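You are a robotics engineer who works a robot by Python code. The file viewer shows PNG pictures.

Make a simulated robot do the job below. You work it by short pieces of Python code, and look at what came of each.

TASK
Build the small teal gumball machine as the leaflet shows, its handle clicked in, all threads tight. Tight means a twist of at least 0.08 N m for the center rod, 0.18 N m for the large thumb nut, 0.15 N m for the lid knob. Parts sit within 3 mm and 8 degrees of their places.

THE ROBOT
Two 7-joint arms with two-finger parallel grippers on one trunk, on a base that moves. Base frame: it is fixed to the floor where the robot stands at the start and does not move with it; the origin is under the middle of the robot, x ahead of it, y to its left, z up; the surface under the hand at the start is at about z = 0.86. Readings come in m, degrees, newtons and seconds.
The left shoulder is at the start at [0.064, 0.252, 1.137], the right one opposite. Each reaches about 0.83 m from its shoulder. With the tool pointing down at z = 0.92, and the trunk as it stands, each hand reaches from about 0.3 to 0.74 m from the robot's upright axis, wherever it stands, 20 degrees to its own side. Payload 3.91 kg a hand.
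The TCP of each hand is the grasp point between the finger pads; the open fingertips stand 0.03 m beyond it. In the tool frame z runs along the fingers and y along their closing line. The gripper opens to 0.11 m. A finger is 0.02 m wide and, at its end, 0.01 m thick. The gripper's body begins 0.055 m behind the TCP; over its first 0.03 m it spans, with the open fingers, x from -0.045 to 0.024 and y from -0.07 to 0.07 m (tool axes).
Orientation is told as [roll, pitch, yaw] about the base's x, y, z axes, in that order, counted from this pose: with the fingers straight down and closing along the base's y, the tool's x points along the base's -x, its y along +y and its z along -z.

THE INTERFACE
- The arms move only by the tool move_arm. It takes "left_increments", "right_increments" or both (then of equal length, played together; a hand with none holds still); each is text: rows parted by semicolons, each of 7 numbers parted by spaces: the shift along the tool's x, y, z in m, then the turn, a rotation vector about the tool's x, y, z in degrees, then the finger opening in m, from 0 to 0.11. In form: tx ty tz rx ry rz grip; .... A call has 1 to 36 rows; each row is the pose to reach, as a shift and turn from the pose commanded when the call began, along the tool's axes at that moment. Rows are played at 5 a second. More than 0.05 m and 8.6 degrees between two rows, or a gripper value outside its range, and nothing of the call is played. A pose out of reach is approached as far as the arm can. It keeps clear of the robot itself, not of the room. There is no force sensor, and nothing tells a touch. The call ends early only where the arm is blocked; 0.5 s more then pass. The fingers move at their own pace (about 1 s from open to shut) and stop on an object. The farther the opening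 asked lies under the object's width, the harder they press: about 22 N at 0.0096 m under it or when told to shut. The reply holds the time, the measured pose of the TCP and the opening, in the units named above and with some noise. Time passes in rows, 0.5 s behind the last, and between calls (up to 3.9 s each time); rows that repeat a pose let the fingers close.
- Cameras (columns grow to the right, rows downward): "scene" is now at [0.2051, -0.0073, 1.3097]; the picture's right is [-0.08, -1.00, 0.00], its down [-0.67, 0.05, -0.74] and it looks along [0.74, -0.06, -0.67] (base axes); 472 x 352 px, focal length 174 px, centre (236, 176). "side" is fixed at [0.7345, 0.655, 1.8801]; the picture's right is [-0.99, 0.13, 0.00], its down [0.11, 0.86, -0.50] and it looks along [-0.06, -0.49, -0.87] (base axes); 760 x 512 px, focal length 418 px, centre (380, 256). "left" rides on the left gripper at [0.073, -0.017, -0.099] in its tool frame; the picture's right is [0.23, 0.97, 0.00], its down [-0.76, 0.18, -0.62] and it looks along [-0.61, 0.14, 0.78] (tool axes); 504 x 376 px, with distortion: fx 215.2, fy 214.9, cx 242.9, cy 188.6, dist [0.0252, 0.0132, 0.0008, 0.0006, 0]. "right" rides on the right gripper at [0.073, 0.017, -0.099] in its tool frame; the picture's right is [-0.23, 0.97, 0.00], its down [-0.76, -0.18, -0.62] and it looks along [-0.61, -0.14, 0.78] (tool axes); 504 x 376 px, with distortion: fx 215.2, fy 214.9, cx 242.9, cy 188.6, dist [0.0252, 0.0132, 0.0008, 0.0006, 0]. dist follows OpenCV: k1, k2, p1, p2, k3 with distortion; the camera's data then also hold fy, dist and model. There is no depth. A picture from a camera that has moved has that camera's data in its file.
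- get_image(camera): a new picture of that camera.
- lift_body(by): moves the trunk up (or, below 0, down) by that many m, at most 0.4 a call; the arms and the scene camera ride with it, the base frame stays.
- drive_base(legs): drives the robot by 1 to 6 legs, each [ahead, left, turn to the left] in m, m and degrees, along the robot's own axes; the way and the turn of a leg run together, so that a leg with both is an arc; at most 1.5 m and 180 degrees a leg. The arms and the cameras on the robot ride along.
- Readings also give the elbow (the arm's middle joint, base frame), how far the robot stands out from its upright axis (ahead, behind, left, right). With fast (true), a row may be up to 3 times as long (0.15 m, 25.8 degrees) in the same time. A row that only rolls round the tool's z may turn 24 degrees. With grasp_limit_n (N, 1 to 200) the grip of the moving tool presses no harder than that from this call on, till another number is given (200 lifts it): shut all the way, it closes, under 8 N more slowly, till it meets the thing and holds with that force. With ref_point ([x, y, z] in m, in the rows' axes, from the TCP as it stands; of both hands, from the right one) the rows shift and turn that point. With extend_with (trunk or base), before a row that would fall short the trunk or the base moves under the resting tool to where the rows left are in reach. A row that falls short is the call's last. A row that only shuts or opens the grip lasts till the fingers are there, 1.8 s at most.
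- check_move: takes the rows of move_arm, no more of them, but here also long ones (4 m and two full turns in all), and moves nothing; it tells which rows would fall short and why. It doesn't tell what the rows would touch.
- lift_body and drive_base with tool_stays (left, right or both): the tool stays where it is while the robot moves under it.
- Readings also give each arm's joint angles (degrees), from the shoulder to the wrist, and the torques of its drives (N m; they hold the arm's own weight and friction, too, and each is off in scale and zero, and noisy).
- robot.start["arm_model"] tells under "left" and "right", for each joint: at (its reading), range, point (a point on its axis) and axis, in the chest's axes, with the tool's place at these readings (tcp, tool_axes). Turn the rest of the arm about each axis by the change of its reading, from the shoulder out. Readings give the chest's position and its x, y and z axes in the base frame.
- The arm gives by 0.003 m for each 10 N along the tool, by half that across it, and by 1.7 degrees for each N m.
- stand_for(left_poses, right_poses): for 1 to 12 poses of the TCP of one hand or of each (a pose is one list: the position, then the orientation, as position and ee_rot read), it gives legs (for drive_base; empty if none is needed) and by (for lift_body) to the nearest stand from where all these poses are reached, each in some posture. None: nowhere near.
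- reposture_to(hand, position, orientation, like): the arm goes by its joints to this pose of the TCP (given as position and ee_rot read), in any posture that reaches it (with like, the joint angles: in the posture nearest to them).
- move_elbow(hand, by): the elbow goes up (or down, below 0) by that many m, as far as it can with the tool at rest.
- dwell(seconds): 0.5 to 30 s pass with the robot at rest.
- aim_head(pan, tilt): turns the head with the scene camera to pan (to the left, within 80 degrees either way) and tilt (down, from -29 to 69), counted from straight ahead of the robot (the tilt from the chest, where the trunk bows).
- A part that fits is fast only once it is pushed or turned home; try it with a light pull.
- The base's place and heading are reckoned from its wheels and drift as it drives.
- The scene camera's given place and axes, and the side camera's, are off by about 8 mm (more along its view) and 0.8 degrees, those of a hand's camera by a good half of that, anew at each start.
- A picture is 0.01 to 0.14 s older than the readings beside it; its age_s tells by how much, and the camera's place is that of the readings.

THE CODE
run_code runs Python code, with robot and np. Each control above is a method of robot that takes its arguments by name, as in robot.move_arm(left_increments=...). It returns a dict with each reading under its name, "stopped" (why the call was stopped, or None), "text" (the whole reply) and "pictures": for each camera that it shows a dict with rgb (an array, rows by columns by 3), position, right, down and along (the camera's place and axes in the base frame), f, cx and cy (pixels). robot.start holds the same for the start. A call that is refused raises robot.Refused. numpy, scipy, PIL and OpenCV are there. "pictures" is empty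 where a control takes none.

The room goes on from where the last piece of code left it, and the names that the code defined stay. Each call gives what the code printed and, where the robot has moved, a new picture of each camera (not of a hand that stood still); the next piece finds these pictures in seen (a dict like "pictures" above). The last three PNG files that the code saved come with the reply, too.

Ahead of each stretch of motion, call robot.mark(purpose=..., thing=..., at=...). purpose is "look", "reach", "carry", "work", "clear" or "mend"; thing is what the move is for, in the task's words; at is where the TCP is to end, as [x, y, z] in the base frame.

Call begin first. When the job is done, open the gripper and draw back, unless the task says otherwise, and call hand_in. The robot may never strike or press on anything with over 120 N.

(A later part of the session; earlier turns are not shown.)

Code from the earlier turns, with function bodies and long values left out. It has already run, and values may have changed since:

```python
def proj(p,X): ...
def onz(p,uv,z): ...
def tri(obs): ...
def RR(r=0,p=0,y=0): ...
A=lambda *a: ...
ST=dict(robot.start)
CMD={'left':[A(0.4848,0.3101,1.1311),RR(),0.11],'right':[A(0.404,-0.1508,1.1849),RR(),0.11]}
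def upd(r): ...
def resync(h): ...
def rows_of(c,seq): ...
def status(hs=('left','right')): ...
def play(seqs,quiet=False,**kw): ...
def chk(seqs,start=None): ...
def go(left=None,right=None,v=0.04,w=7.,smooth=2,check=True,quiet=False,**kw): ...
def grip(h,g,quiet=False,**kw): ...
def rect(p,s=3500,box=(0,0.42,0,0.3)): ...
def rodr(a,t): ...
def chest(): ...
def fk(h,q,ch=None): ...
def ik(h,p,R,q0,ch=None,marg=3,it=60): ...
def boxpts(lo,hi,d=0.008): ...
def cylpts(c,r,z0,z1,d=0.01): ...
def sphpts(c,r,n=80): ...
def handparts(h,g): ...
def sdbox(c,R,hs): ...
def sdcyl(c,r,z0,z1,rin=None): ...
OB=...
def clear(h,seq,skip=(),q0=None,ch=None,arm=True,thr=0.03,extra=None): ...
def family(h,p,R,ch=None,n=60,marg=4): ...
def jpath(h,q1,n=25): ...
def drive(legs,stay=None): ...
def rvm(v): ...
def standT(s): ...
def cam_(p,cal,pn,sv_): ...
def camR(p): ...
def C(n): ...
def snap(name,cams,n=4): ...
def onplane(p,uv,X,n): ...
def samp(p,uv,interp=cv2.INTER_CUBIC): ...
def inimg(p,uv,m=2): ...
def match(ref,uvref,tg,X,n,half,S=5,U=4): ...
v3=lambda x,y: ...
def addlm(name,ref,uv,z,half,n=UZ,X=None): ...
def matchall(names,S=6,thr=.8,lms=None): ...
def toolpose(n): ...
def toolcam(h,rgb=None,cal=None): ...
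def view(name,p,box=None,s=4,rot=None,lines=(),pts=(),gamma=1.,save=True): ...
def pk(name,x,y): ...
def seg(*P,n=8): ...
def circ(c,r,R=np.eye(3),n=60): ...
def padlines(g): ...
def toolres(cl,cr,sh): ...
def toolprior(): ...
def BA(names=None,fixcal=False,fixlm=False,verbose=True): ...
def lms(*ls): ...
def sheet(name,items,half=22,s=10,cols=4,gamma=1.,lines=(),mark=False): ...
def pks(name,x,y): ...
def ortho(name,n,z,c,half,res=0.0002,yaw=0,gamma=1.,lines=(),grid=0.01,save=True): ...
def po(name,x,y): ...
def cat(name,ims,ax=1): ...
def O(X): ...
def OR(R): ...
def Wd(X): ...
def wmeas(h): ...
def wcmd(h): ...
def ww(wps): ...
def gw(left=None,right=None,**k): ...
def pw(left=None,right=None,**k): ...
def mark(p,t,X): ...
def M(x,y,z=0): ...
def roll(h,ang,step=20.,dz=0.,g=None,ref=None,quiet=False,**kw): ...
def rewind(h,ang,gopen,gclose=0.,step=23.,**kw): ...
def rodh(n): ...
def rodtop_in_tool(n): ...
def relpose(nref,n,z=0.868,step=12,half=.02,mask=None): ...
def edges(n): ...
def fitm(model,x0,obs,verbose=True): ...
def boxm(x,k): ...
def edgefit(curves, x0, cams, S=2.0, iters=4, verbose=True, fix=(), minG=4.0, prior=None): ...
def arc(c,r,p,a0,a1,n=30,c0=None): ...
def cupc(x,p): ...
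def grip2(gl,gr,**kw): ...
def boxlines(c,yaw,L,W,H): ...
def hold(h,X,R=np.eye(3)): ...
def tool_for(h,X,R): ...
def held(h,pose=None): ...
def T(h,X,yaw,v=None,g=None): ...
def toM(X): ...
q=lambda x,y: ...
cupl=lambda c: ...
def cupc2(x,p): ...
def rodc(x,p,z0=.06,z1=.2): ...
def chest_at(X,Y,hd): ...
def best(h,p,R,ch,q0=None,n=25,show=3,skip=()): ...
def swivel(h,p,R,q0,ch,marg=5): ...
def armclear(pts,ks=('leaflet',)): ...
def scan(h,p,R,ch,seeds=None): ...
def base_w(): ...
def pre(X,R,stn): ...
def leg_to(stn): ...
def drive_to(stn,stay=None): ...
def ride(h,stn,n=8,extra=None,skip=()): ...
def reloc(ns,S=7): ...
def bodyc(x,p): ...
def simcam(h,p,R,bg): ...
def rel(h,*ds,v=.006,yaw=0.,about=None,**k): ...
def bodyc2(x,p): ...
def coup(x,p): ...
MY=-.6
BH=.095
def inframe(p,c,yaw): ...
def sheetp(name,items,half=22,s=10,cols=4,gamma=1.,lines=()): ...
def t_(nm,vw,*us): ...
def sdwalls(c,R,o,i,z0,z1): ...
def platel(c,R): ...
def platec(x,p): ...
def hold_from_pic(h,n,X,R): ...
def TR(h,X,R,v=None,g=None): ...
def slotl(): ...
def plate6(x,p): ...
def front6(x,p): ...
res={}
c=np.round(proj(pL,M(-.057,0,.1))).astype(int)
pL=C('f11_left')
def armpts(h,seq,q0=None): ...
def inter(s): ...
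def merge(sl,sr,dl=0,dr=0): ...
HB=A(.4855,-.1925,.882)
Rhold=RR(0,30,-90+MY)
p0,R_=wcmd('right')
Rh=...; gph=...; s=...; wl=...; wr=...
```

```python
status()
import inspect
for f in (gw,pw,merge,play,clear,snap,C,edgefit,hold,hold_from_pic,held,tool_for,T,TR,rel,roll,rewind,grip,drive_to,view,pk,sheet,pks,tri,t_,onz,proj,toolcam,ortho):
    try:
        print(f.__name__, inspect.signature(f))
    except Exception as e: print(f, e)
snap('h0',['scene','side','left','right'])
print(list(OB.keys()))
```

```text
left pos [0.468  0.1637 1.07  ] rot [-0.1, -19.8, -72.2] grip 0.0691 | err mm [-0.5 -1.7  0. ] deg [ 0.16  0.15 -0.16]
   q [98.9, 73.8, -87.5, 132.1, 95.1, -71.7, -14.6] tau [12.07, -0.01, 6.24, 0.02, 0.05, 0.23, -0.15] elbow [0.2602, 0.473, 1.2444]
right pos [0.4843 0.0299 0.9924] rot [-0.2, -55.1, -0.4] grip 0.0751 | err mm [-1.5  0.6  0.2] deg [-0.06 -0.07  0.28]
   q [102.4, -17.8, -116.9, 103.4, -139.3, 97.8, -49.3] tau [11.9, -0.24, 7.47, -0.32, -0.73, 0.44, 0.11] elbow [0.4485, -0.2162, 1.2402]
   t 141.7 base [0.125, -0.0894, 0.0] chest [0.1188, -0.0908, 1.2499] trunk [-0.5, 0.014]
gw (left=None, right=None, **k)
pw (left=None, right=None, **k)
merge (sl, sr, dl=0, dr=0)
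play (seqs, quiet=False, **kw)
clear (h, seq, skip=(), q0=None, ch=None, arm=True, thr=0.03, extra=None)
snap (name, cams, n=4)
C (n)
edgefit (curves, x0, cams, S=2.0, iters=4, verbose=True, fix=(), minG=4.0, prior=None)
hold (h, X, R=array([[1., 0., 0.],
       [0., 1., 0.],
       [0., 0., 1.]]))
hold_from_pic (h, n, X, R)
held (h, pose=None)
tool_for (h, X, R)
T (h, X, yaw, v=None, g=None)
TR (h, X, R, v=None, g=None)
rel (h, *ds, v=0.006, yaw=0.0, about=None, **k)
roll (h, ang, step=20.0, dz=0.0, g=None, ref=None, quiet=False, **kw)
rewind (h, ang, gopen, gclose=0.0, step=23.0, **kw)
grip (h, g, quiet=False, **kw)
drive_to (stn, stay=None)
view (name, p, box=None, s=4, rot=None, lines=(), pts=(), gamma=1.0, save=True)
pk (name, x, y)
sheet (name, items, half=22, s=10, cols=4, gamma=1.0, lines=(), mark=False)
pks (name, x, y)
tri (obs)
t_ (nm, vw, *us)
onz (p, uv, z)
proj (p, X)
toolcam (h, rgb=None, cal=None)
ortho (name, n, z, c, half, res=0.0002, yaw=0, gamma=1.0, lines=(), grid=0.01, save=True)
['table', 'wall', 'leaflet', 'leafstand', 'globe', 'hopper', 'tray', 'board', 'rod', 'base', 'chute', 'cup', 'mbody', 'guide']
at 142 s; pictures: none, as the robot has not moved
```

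```python
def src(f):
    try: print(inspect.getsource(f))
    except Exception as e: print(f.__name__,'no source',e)
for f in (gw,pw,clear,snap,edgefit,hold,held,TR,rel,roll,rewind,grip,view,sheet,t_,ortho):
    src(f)
print(OB)
```

```text
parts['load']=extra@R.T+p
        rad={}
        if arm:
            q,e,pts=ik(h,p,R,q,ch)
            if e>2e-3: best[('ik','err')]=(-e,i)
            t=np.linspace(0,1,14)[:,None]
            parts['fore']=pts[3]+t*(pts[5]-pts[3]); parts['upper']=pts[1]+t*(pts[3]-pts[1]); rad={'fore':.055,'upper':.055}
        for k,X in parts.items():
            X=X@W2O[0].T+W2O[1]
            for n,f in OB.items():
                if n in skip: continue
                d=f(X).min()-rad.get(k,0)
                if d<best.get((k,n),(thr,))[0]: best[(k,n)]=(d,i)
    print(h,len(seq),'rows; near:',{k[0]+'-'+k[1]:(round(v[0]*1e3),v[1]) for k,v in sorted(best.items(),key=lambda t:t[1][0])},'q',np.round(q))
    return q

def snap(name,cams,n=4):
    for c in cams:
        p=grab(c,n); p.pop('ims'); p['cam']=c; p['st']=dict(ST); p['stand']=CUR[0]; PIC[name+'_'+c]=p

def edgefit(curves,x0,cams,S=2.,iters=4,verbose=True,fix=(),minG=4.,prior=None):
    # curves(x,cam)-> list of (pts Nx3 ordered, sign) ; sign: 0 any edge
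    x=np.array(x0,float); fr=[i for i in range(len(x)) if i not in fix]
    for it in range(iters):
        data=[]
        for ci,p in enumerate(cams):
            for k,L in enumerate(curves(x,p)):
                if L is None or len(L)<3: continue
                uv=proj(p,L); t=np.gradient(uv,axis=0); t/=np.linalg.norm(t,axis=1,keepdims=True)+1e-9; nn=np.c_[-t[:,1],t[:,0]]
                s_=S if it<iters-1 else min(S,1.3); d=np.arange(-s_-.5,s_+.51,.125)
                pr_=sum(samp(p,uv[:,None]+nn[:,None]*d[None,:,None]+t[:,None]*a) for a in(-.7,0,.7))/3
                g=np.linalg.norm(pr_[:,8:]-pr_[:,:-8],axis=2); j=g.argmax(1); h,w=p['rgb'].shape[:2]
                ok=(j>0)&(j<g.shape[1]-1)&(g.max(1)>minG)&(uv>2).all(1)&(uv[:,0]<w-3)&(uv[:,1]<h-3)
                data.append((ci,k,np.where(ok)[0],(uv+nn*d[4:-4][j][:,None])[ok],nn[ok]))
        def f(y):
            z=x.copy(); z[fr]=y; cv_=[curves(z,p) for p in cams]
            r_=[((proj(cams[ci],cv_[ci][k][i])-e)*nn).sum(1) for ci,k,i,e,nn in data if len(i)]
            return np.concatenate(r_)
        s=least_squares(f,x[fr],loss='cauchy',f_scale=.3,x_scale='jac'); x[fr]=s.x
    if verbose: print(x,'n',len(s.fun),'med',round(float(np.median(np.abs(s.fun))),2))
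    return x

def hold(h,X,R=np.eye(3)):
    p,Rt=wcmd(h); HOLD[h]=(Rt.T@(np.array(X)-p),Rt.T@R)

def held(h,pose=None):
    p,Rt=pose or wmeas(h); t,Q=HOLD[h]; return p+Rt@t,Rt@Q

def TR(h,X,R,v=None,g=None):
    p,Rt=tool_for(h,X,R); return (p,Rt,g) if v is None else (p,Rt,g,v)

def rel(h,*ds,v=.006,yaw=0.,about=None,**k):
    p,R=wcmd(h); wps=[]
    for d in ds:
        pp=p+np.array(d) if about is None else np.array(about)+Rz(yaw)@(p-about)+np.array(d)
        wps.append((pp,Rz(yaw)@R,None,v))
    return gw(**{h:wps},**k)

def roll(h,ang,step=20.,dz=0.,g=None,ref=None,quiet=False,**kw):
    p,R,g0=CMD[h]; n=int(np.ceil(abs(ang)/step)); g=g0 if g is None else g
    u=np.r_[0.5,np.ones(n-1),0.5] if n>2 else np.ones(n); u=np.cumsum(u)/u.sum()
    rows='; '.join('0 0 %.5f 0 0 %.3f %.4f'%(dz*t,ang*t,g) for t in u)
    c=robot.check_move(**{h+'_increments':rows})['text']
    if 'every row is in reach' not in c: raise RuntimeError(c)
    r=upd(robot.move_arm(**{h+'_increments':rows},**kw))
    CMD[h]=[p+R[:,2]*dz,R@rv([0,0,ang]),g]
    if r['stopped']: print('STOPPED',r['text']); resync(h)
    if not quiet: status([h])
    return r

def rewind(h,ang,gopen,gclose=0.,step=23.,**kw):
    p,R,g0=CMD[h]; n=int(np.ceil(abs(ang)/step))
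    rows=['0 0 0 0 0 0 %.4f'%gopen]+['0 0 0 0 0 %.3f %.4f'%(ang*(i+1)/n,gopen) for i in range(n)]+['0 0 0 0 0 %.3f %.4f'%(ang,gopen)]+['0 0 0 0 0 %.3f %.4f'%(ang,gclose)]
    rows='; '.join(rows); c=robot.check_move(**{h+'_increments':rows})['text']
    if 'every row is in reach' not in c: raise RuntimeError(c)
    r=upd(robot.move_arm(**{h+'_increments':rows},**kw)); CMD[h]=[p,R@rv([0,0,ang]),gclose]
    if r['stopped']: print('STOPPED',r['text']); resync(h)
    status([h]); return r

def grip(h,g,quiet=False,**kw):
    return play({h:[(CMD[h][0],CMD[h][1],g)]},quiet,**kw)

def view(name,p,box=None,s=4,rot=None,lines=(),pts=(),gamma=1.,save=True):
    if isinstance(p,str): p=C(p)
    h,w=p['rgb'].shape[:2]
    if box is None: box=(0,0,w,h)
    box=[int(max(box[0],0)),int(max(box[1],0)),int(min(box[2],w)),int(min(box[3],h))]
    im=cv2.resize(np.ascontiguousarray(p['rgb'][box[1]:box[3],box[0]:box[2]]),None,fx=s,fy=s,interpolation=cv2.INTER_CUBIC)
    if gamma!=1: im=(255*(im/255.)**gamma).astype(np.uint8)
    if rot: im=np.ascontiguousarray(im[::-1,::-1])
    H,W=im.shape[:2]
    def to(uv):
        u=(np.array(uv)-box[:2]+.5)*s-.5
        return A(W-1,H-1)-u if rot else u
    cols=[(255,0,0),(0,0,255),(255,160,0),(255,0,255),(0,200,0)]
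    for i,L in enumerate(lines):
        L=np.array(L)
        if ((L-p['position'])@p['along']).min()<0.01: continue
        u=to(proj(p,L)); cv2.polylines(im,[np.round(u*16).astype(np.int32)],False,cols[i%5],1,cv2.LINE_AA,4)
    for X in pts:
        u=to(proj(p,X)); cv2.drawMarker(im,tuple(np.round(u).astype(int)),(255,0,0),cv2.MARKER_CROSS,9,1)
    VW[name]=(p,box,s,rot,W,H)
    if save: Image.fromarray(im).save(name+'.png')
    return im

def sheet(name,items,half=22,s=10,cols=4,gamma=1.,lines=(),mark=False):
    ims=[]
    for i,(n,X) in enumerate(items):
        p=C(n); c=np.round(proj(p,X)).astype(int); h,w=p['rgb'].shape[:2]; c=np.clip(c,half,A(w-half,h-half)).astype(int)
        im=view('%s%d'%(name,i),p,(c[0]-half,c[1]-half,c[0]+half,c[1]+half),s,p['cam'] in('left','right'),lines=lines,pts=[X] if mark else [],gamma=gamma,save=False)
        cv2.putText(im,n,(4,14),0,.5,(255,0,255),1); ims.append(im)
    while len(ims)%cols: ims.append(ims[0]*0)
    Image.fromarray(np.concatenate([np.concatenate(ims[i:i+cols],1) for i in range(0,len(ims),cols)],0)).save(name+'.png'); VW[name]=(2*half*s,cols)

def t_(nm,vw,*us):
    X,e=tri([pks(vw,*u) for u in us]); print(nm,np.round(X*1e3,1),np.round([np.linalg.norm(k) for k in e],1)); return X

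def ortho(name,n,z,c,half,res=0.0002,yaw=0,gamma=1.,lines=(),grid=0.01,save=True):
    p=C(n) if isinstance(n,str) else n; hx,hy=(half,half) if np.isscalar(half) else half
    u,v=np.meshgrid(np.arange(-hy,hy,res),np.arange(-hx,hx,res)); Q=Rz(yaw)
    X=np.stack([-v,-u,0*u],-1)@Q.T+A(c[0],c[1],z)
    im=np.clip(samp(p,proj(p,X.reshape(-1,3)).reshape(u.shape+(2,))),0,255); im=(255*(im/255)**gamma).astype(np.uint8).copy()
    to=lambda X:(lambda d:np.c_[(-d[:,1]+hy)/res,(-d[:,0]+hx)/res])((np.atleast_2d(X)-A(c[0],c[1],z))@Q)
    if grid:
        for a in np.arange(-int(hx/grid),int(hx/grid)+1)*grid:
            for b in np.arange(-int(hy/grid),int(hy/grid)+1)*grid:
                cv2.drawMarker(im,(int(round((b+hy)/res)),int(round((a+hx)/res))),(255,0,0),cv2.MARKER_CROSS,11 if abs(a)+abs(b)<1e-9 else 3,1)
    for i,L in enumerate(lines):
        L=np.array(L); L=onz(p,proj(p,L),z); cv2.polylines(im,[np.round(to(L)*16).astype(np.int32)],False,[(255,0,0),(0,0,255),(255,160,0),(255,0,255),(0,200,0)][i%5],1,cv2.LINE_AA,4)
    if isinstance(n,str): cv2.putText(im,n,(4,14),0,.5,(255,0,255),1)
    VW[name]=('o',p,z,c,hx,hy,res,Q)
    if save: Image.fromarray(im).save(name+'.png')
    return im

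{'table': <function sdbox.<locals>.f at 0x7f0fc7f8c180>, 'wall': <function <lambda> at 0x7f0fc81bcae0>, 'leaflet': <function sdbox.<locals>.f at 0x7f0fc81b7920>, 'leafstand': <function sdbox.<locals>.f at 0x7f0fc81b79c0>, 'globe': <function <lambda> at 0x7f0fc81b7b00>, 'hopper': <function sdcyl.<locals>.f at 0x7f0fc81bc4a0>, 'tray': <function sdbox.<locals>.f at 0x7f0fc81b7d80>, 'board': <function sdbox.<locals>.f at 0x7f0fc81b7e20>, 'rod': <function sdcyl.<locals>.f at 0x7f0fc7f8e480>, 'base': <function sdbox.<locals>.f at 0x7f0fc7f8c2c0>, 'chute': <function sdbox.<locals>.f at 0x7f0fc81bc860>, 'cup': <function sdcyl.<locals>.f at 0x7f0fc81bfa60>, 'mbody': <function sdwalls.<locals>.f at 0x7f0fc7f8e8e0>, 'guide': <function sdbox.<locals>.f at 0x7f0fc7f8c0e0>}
at 142 s; pictures: none, as the robot has not moved
```

```python
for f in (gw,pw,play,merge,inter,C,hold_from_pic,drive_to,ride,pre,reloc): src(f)
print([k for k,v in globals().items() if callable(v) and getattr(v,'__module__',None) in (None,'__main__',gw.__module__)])
view('v1','h0_side',s=2); view('v2','h0_scene',s=3); view('v3','h0_left',s=2,rot=True)
```

```text
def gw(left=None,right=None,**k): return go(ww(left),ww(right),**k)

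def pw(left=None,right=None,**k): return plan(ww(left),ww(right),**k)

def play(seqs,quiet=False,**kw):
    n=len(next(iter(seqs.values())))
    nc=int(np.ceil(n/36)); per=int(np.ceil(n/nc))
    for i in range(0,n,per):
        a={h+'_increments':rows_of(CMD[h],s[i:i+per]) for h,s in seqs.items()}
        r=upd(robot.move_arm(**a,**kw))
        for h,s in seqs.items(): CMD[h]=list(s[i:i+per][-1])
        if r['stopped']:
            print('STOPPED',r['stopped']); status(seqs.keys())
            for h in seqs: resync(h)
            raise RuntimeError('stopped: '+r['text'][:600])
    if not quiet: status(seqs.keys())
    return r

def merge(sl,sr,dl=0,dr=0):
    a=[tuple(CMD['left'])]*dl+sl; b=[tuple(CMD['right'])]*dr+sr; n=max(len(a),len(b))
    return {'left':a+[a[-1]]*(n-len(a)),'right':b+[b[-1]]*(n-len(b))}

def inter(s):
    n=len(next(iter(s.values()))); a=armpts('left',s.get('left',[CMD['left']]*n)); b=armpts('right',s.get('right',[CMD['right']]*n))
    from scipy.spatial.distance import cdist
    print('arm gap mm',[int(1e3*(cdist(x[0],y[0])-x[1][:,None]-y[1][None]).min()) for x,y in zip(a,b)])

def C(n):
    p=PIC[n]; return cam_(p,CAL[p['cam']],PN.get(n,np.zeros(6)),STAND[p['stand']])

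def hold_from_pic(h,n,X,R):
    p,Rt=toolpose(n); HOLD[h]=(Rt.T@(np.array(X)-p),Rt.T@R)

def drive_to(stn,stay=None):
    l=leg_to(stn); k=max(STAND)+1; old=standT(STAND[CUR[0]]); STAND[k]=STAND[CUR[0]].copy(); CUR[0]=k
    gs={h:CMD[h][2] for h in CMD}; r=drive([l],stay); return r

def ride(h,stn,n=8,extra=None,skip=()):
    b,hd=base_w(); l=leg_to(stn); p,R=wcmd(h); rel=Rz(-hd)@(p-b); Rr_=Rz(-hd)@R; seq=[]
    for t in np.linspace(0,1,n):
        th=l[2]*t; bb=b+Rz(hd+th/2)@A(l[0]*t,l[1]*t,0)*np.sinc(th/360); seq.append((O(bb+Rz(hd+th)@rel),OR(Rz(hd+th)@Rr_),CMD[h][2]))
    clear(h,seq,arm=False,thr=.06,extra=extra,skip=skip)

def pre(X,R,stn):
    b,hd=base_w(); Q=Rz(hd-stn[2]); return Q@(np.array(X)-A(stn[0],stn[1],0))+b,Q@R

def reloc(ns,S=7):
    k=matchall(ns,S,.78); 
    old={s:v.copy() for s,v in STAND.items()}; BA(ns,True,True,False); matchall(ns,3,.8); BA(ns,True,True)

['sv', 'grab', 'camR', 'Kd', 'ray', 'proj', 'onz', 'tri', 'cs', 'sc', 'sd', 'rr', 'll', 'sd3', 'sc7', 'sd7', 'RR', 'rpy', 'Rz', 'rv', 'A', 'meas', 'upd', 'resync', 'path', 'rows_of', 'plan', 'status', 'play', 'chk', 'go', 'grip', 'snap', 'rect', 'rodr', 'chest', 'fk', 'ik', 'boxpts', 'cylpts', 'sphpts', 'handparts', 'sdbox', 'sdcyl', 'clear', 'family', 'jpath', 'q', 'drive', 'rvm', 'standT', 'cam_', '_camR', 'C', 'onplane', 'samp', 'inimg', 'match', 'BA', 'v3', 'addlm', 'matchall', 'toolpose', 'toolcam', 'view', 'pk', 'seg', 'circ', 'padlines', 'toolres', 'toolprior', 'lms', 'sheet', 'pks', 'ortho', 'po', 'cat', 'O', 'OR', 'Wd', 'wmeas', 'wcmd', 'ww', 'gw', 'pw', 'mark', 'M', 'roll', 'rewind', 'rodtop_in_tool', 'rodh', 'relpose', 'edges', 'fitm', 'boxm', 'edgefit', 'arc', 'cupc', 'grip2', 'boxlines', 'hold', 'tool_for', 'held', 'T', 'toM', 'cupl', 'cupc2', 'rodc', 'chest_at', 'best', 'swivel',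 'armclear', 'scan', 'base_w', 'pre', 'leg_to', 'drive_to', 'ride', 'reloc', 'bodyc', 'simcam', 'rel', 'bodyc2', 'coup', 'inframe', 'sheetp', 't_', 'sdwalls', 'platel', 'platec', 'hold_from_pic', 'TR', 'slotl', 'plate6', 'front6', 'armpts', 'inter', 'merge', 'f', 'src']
at 142 s; pictures: v1.png, v2.png, v3.png
```

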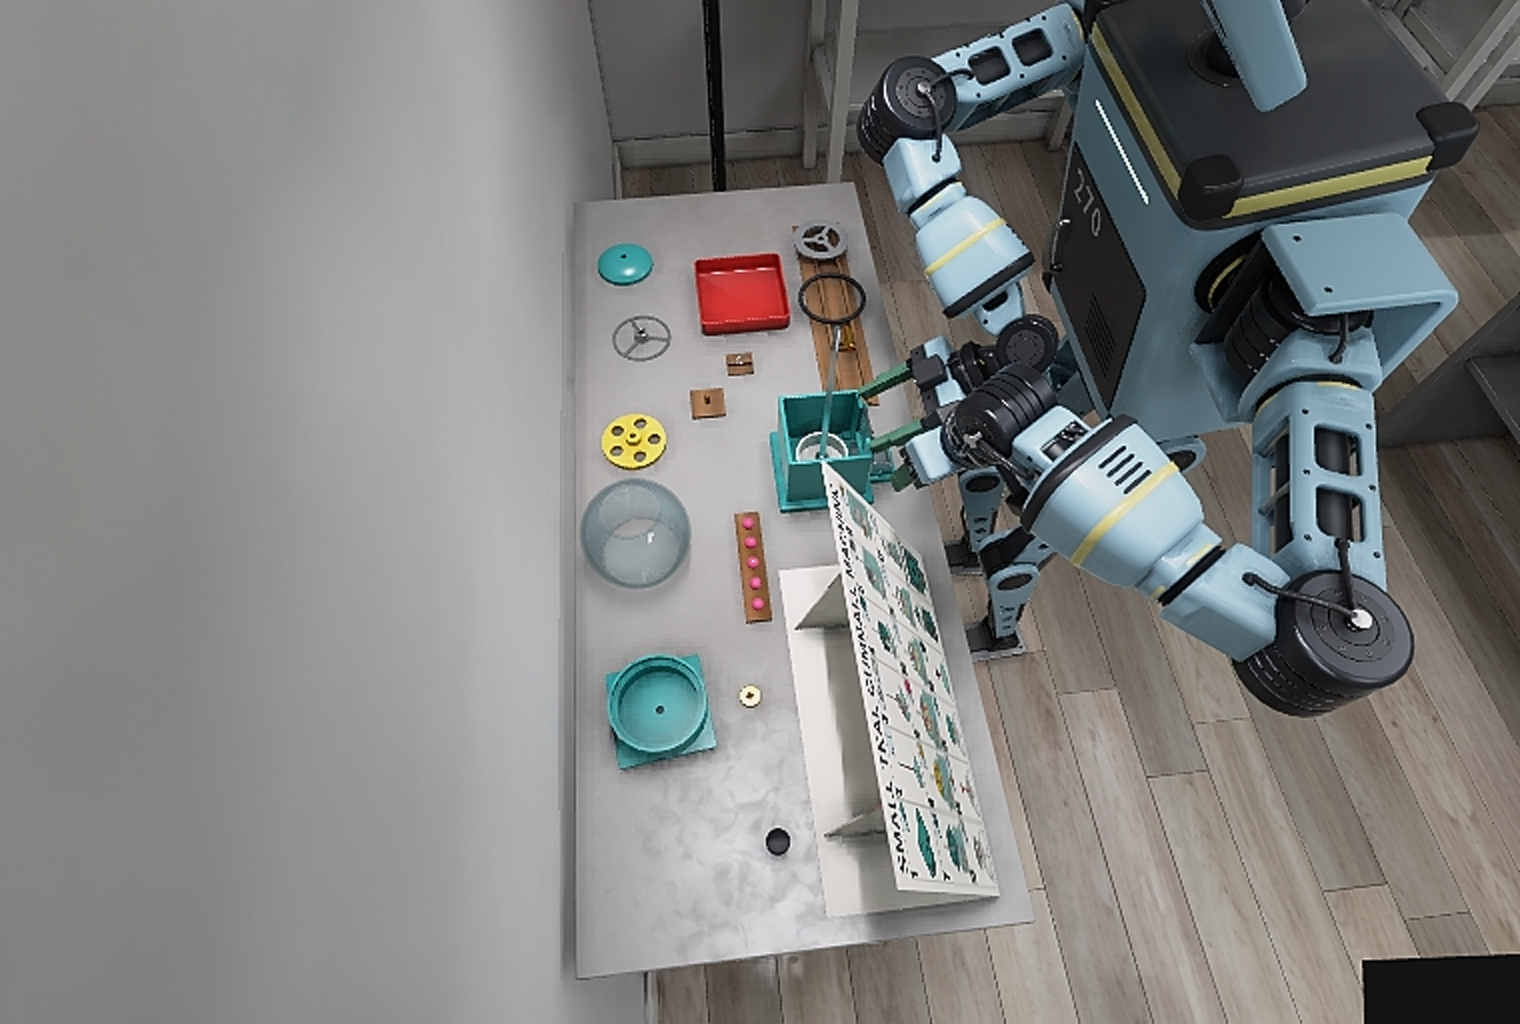

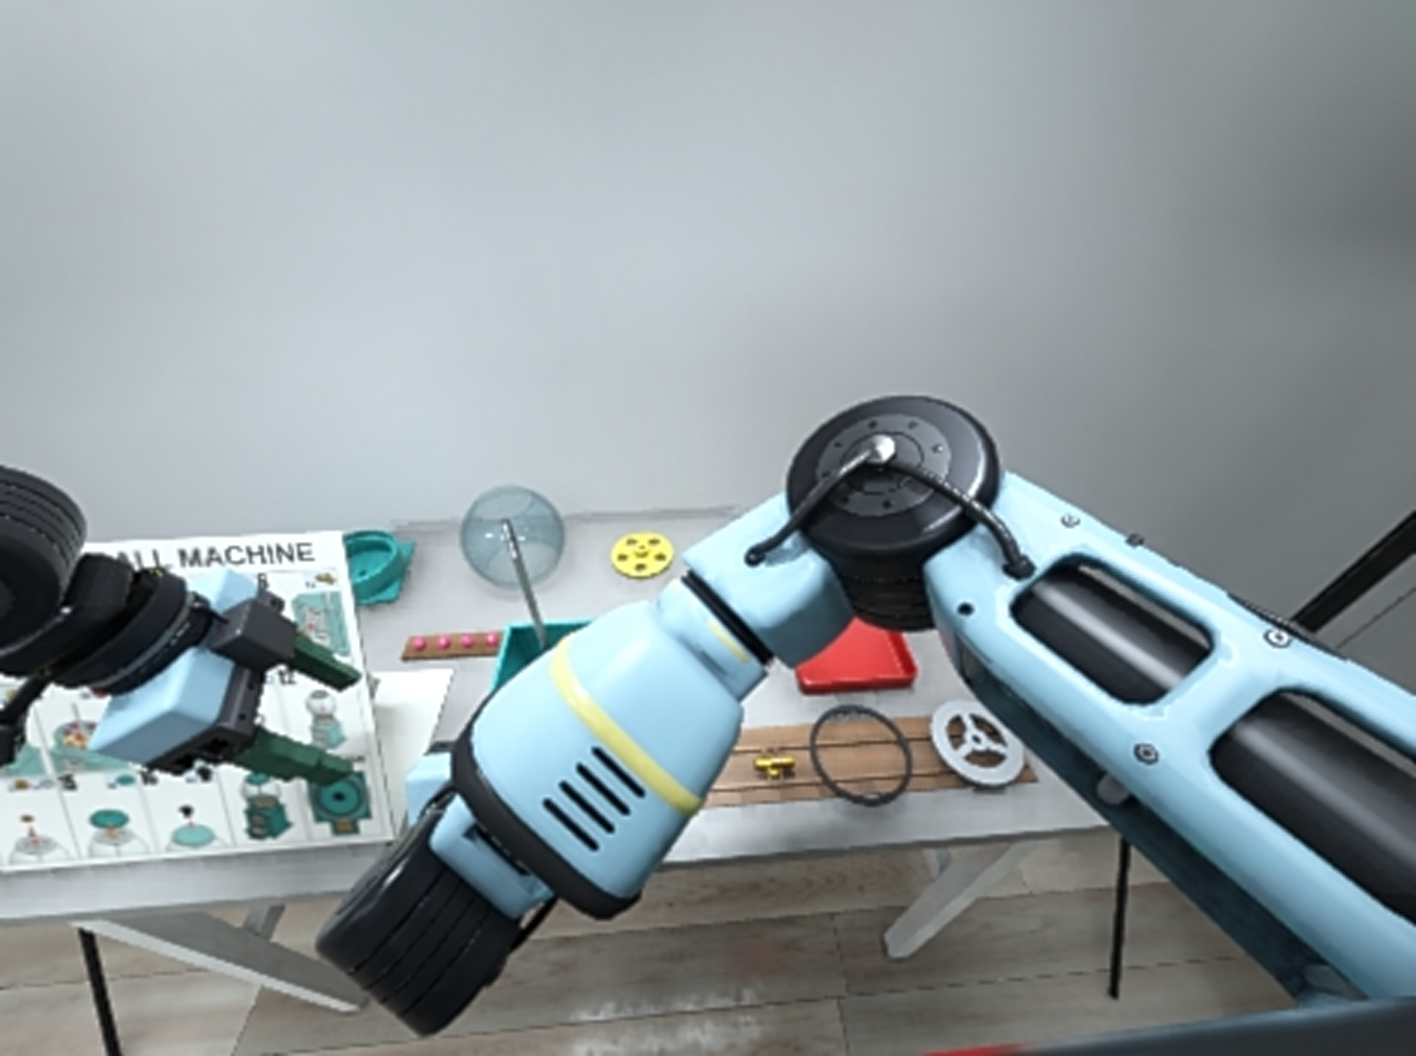

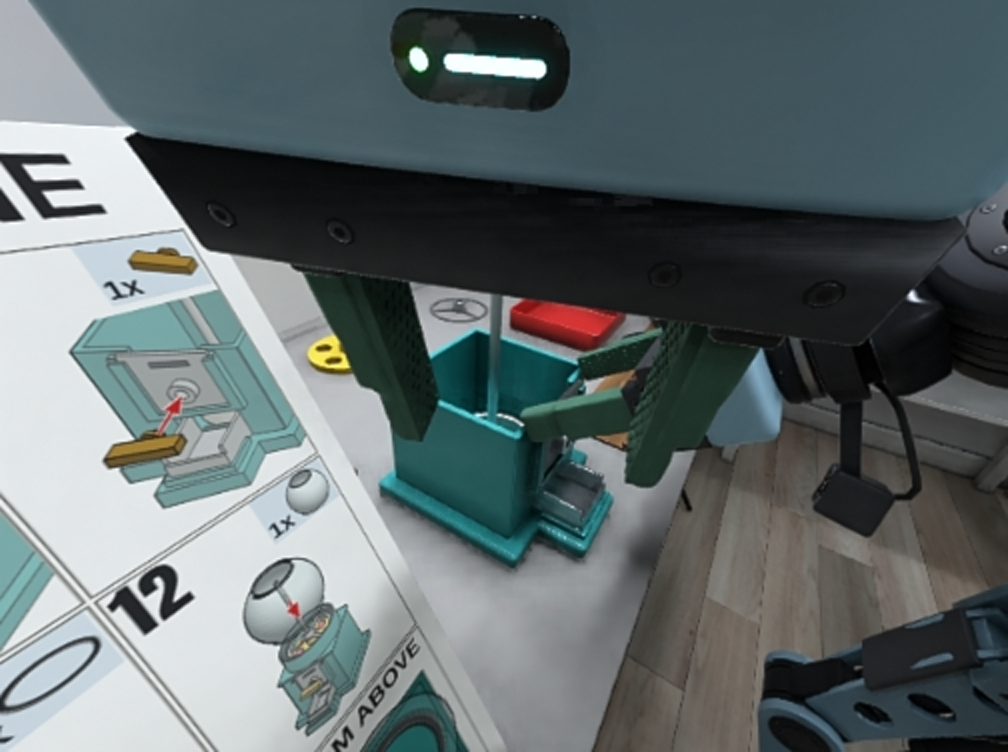

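```python
pit=12
HB=A(.4855,-.1925,.882); Rh=RR(0,pit,0); gph=HB-Rh[:,2]*.024
wr=[(p0-R_[:,2]*.035+A(0,0,.02),R_,.075,.03),(A(.52,-.13,1.07),RR(15,-25,-10),.06),(A(.66,-.25,1.10),RR(0,15,-60),.035)]
wl=[(A(.42,.06,1.04),RR(0,-12,-45),.065),(A(.43,-.08,.97),RR(0,0,-15),.06),(gph-Rh[:,2]*.035,Rh,.056)]
s=merge(pw(wl)['left'],pw(None,wr,w=8)['right'],dl=6)
print(len(s['left'])); clear('left',s['left']); clear('right',s['right']); inter(s); print(chk(s))
print(Rh, gph)
```

```text
20
left 20 rows; near: {'ik-err': (-2, 10), 'finger-board': (20, 19), 'fore-rod': (25, 18)} q [ 84.  -5. -91.  75.  86. -89.  80.]
right 20 rows; near: {'finger-guide': (5, 0), 'finger-mbody': (8, 0)} q [105.  30. -91.  74. -72.  89. -76.]
arm gap mm [33, 35, 51, 80, 119, 157, 181, 187, 178, 165, 159, 159, 150, 148, 154, 147, 120, 87, 61, 51]
every row is in reach
[[-0.9781  0.     -0.2079]
 [ 0.      1.      0.    ]
 [ 0.2079  0.     -0.9781]] [ 0.4905 -0.1925  0.9055]
at 142 s; pictures: scene, side
```

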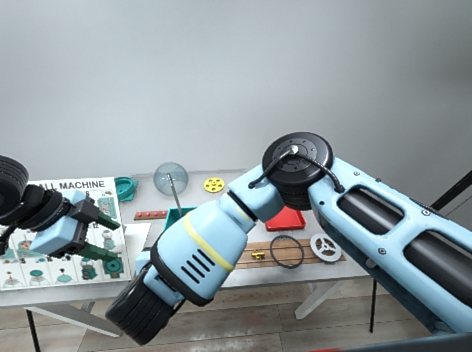

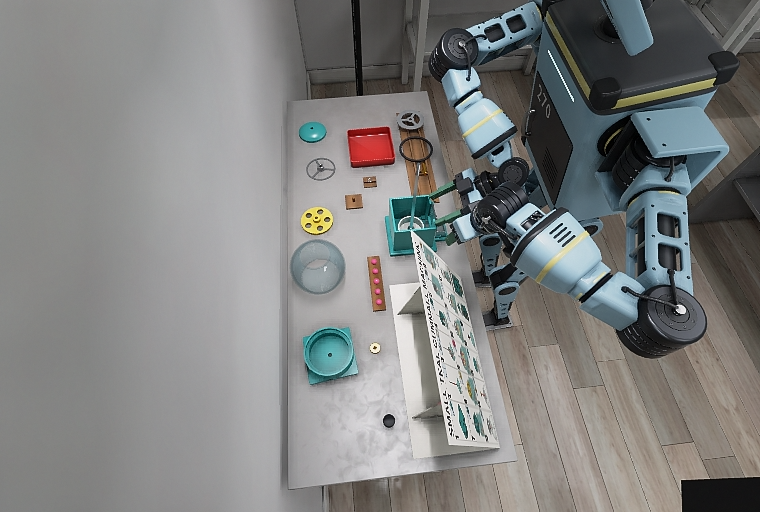

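```python
pit=10
Rh=RR(0,pit,0); gph=HB-Rh[:,2]*.024
wl=[(A(.42,.06,1.04),RR(0,-12,-45),.065),(A(.425,-.08,.97),RR(0,-2,-15),.06),(gph-Rh[:,2]*.035,Rh,.056)]
s=merge(pw(wl)['left'],pw(None,wr,w=8)['right'],dl=6)
clear('left',s['left']); 
mark('reach','gold handle',gph)
play(s)
snap('h1',['scene','side','left','right'])
view('v1','h1_left',s=3,rot=True,pts=[HB,HB+A(0,.0205,0.0064),HB+A(0,-.0205,.0064)])
```

```text
left 20 rows; near: {'ik-err': (-3, 10), 'finger-board': (21, 19), 'fore-rod': (28, 18)} q [ 84.  -4. -90.  77.  84. -89.  81.]
left pos [ 0.4927 -0.1921  0.9424] rot [0.0, 10.2, -0.2] grip 0.0564 | err mm [-1.1 -0.   2.3] deg [ 0.    0.2  -0.13]
   q [85.5, -4.3, -92.6, 77.1, 85.9, -86.7, 81.4] tau [18.66, -3.11, 6.7, 1.68, 0.17, -0.08, -0.18] elbow [0.4557, 0.1049, 1.1635]
right pos [ 0.6577 -0.2494  1.1011] rot [-0.1, 15.0, -59.9] grip 0.0351 | err mm [-0.3  0.4  1.1] deg [-0.05  0.08  0.2 ]
   q [103.8, 29.9, -89.1, 73.6, -73.4, 89.6, -75.9] tau [18.41, -0.34, 8.19, 0.27, 0.24, -0.23, 0.06] elbow [0.4407, -0.4832, 1.2646]
   t 146.3 base [0.125, -0.0894, 0.0] chest [0.1186, -0.0917, 1.2514] trunk [-0.5, 0.014]
at 146 s; pictures: scene, right, left, side, v1.png
```

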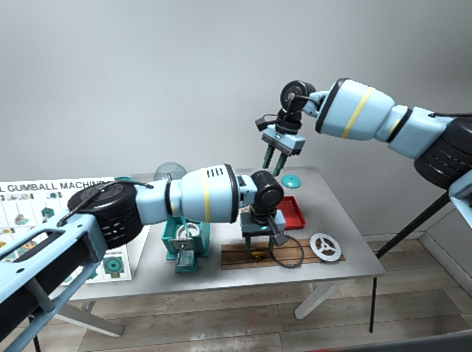

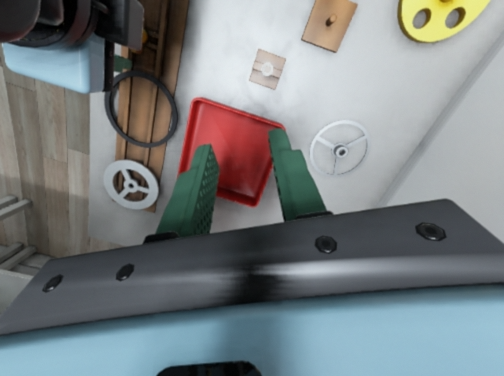

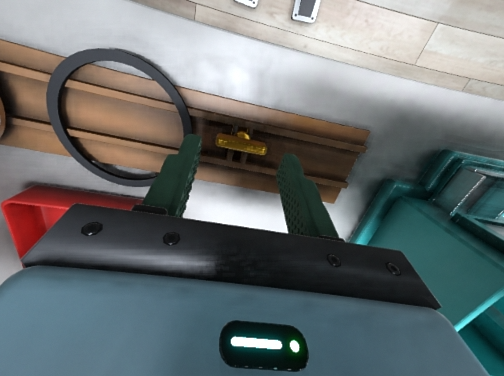

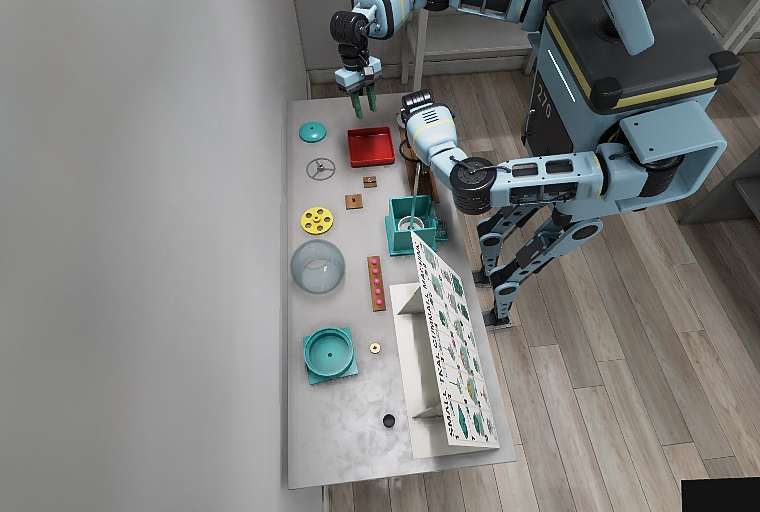

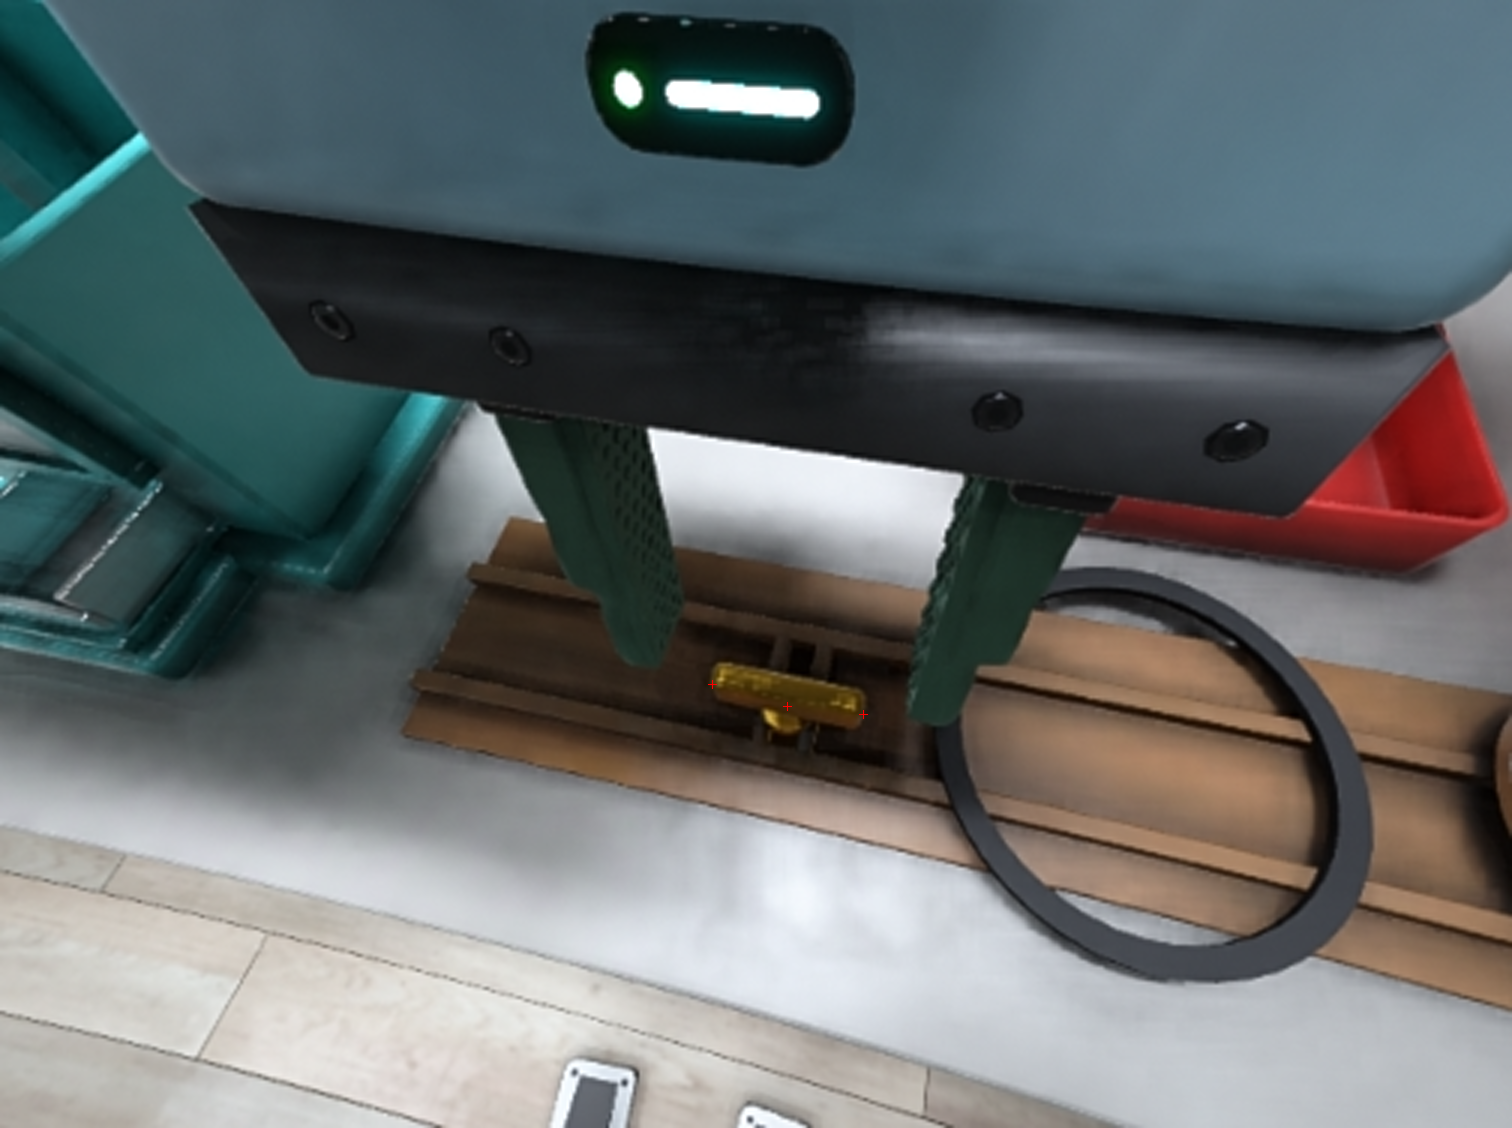

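```python
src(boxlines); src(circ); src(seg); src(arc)
def handl(c,R=np.eye(3)):
    # c bar centre; z = shaft's opposite direction
    L=[]
    for z in (.0064,-.006):
        L.append(np.array([[-.004,-.0205,z],[.004,-.0205,z],[.004,.0205,z],[-.004,.0205,z],[-.004,-.0205,z]]))
    t=np.linspace(0,2*np.pi,30)
    for z,r in ((-.006,.007),(-.013,.007),(-.02,.0035)): L.append(np.c_[r*np.cos(t),r*np.sin(t),z+0*t])
    return [l@R.T+c for l in L]
sheet('v1',[('h1_left',HB),('h1_scene',HB),('h0_scene',HB),('d0_right',HB),('e0_right',HB),('f0_right',HB)],half=36,s=7,cols=3,lines=handl(HB),gamma=.7)
sheet('v2',[('h1_left',HB),('h1_scene',HB),('h0_scene',HB),('d0_right',HB),('e0_right',HB),('f0_right',HB)],half=36,s=7,cols=3,gamma=.7)
```

```text
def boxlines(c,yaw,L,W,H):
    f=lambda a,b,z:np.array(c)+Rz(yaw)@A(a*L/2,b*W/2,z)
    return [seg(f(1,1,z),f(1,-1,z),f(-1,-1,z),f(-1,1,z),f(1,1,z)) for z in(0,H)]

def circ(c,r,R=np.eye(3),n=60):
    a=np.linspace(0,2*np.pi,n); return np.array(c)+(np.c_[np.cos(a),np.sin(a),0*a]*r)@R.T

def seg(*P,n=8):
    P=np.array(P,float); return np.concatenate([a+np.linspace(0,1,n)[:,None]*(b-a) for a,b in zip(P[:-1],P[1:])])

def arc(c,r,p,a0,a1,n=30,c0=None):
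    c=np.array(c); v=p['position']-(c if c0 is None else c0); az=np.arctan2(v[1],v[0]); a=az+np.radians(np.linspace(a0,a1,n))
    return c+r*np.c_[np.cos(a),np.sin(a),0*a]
at 146 s; pictures: v1.png, v2.png
```

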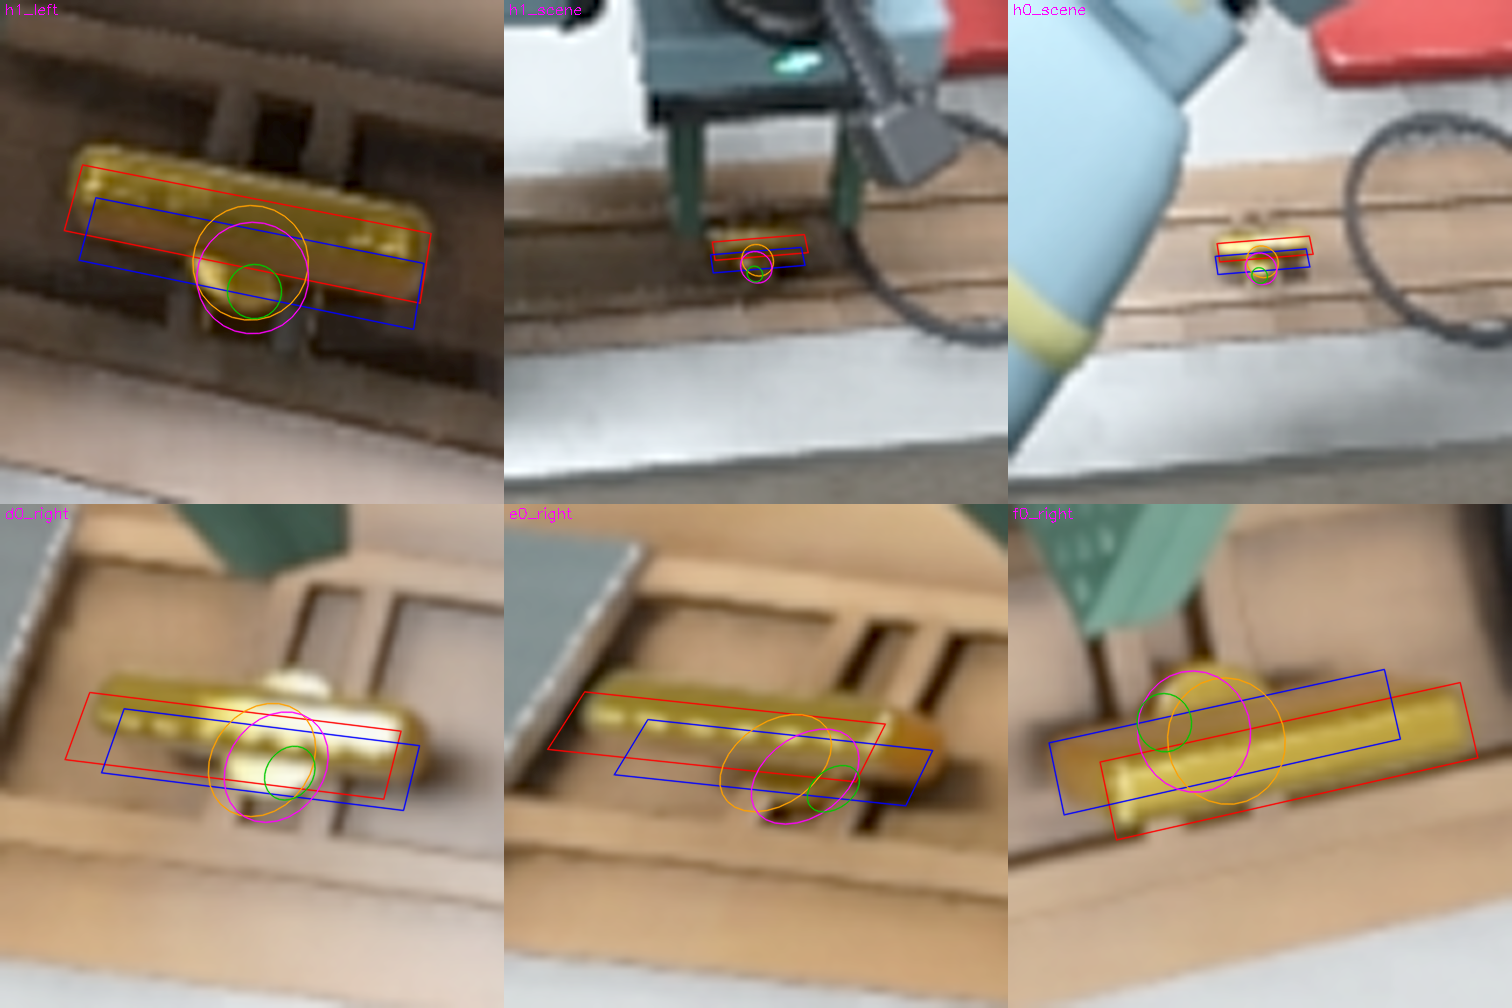

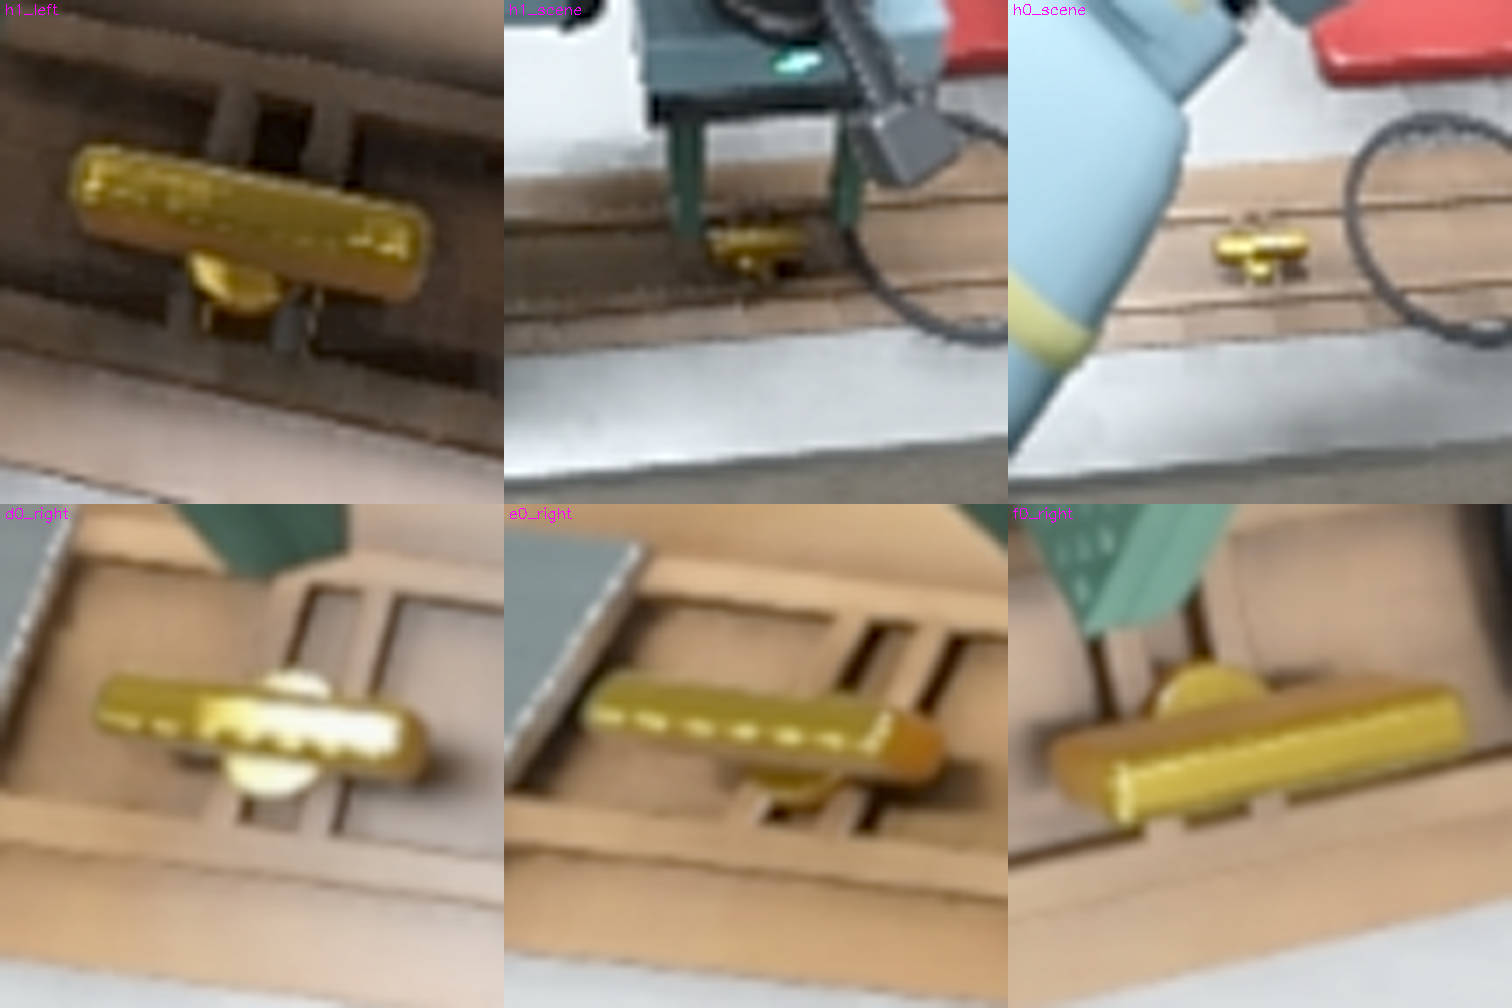

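```python
HB=A(.4875,-.1927,.882); gph=HB-Rh[:,2]*.0235
mark('reach','gold handle',gph)
s=pw([(gph,Rh,.056,.05)])
s['left']+= [(s['left'][-1][0],s['left'][-1][1],.056),(s['left'][-1][0],s['left'][-1][1],.0)]
play(s)
snap('h2',['left','scene'])
sheet('v1',[('h2_left',HB),('h2_scene',HB)],half=60,s=6,cols=2,lines=handl(HB),gamma=.7)
```

```text
left pos [ 0.487  -0.1922  0.9066] rot [0.3, 10.2, -0.2] grip 0.0409 | err mm [-2.6  0.1  1.5] deg [ 0.3   0.2  -0.18]
   q [82.2, -4.8, -94.7, 75.1, 83.1, -84.4, 80.5] tau [18.9, -5.05, 6.84, 1.92, 0.24, 0.46, -0.16] elbow [0.4505, 0.1025, 1.1425]
   t 148.2 base [0.125, -0.0894, 0.0] chest [0.1187, -0.0913, 1.2514] trunk [-0.5, 0.014]
at 148 s; pictures: scene, left, side, v1.png
```

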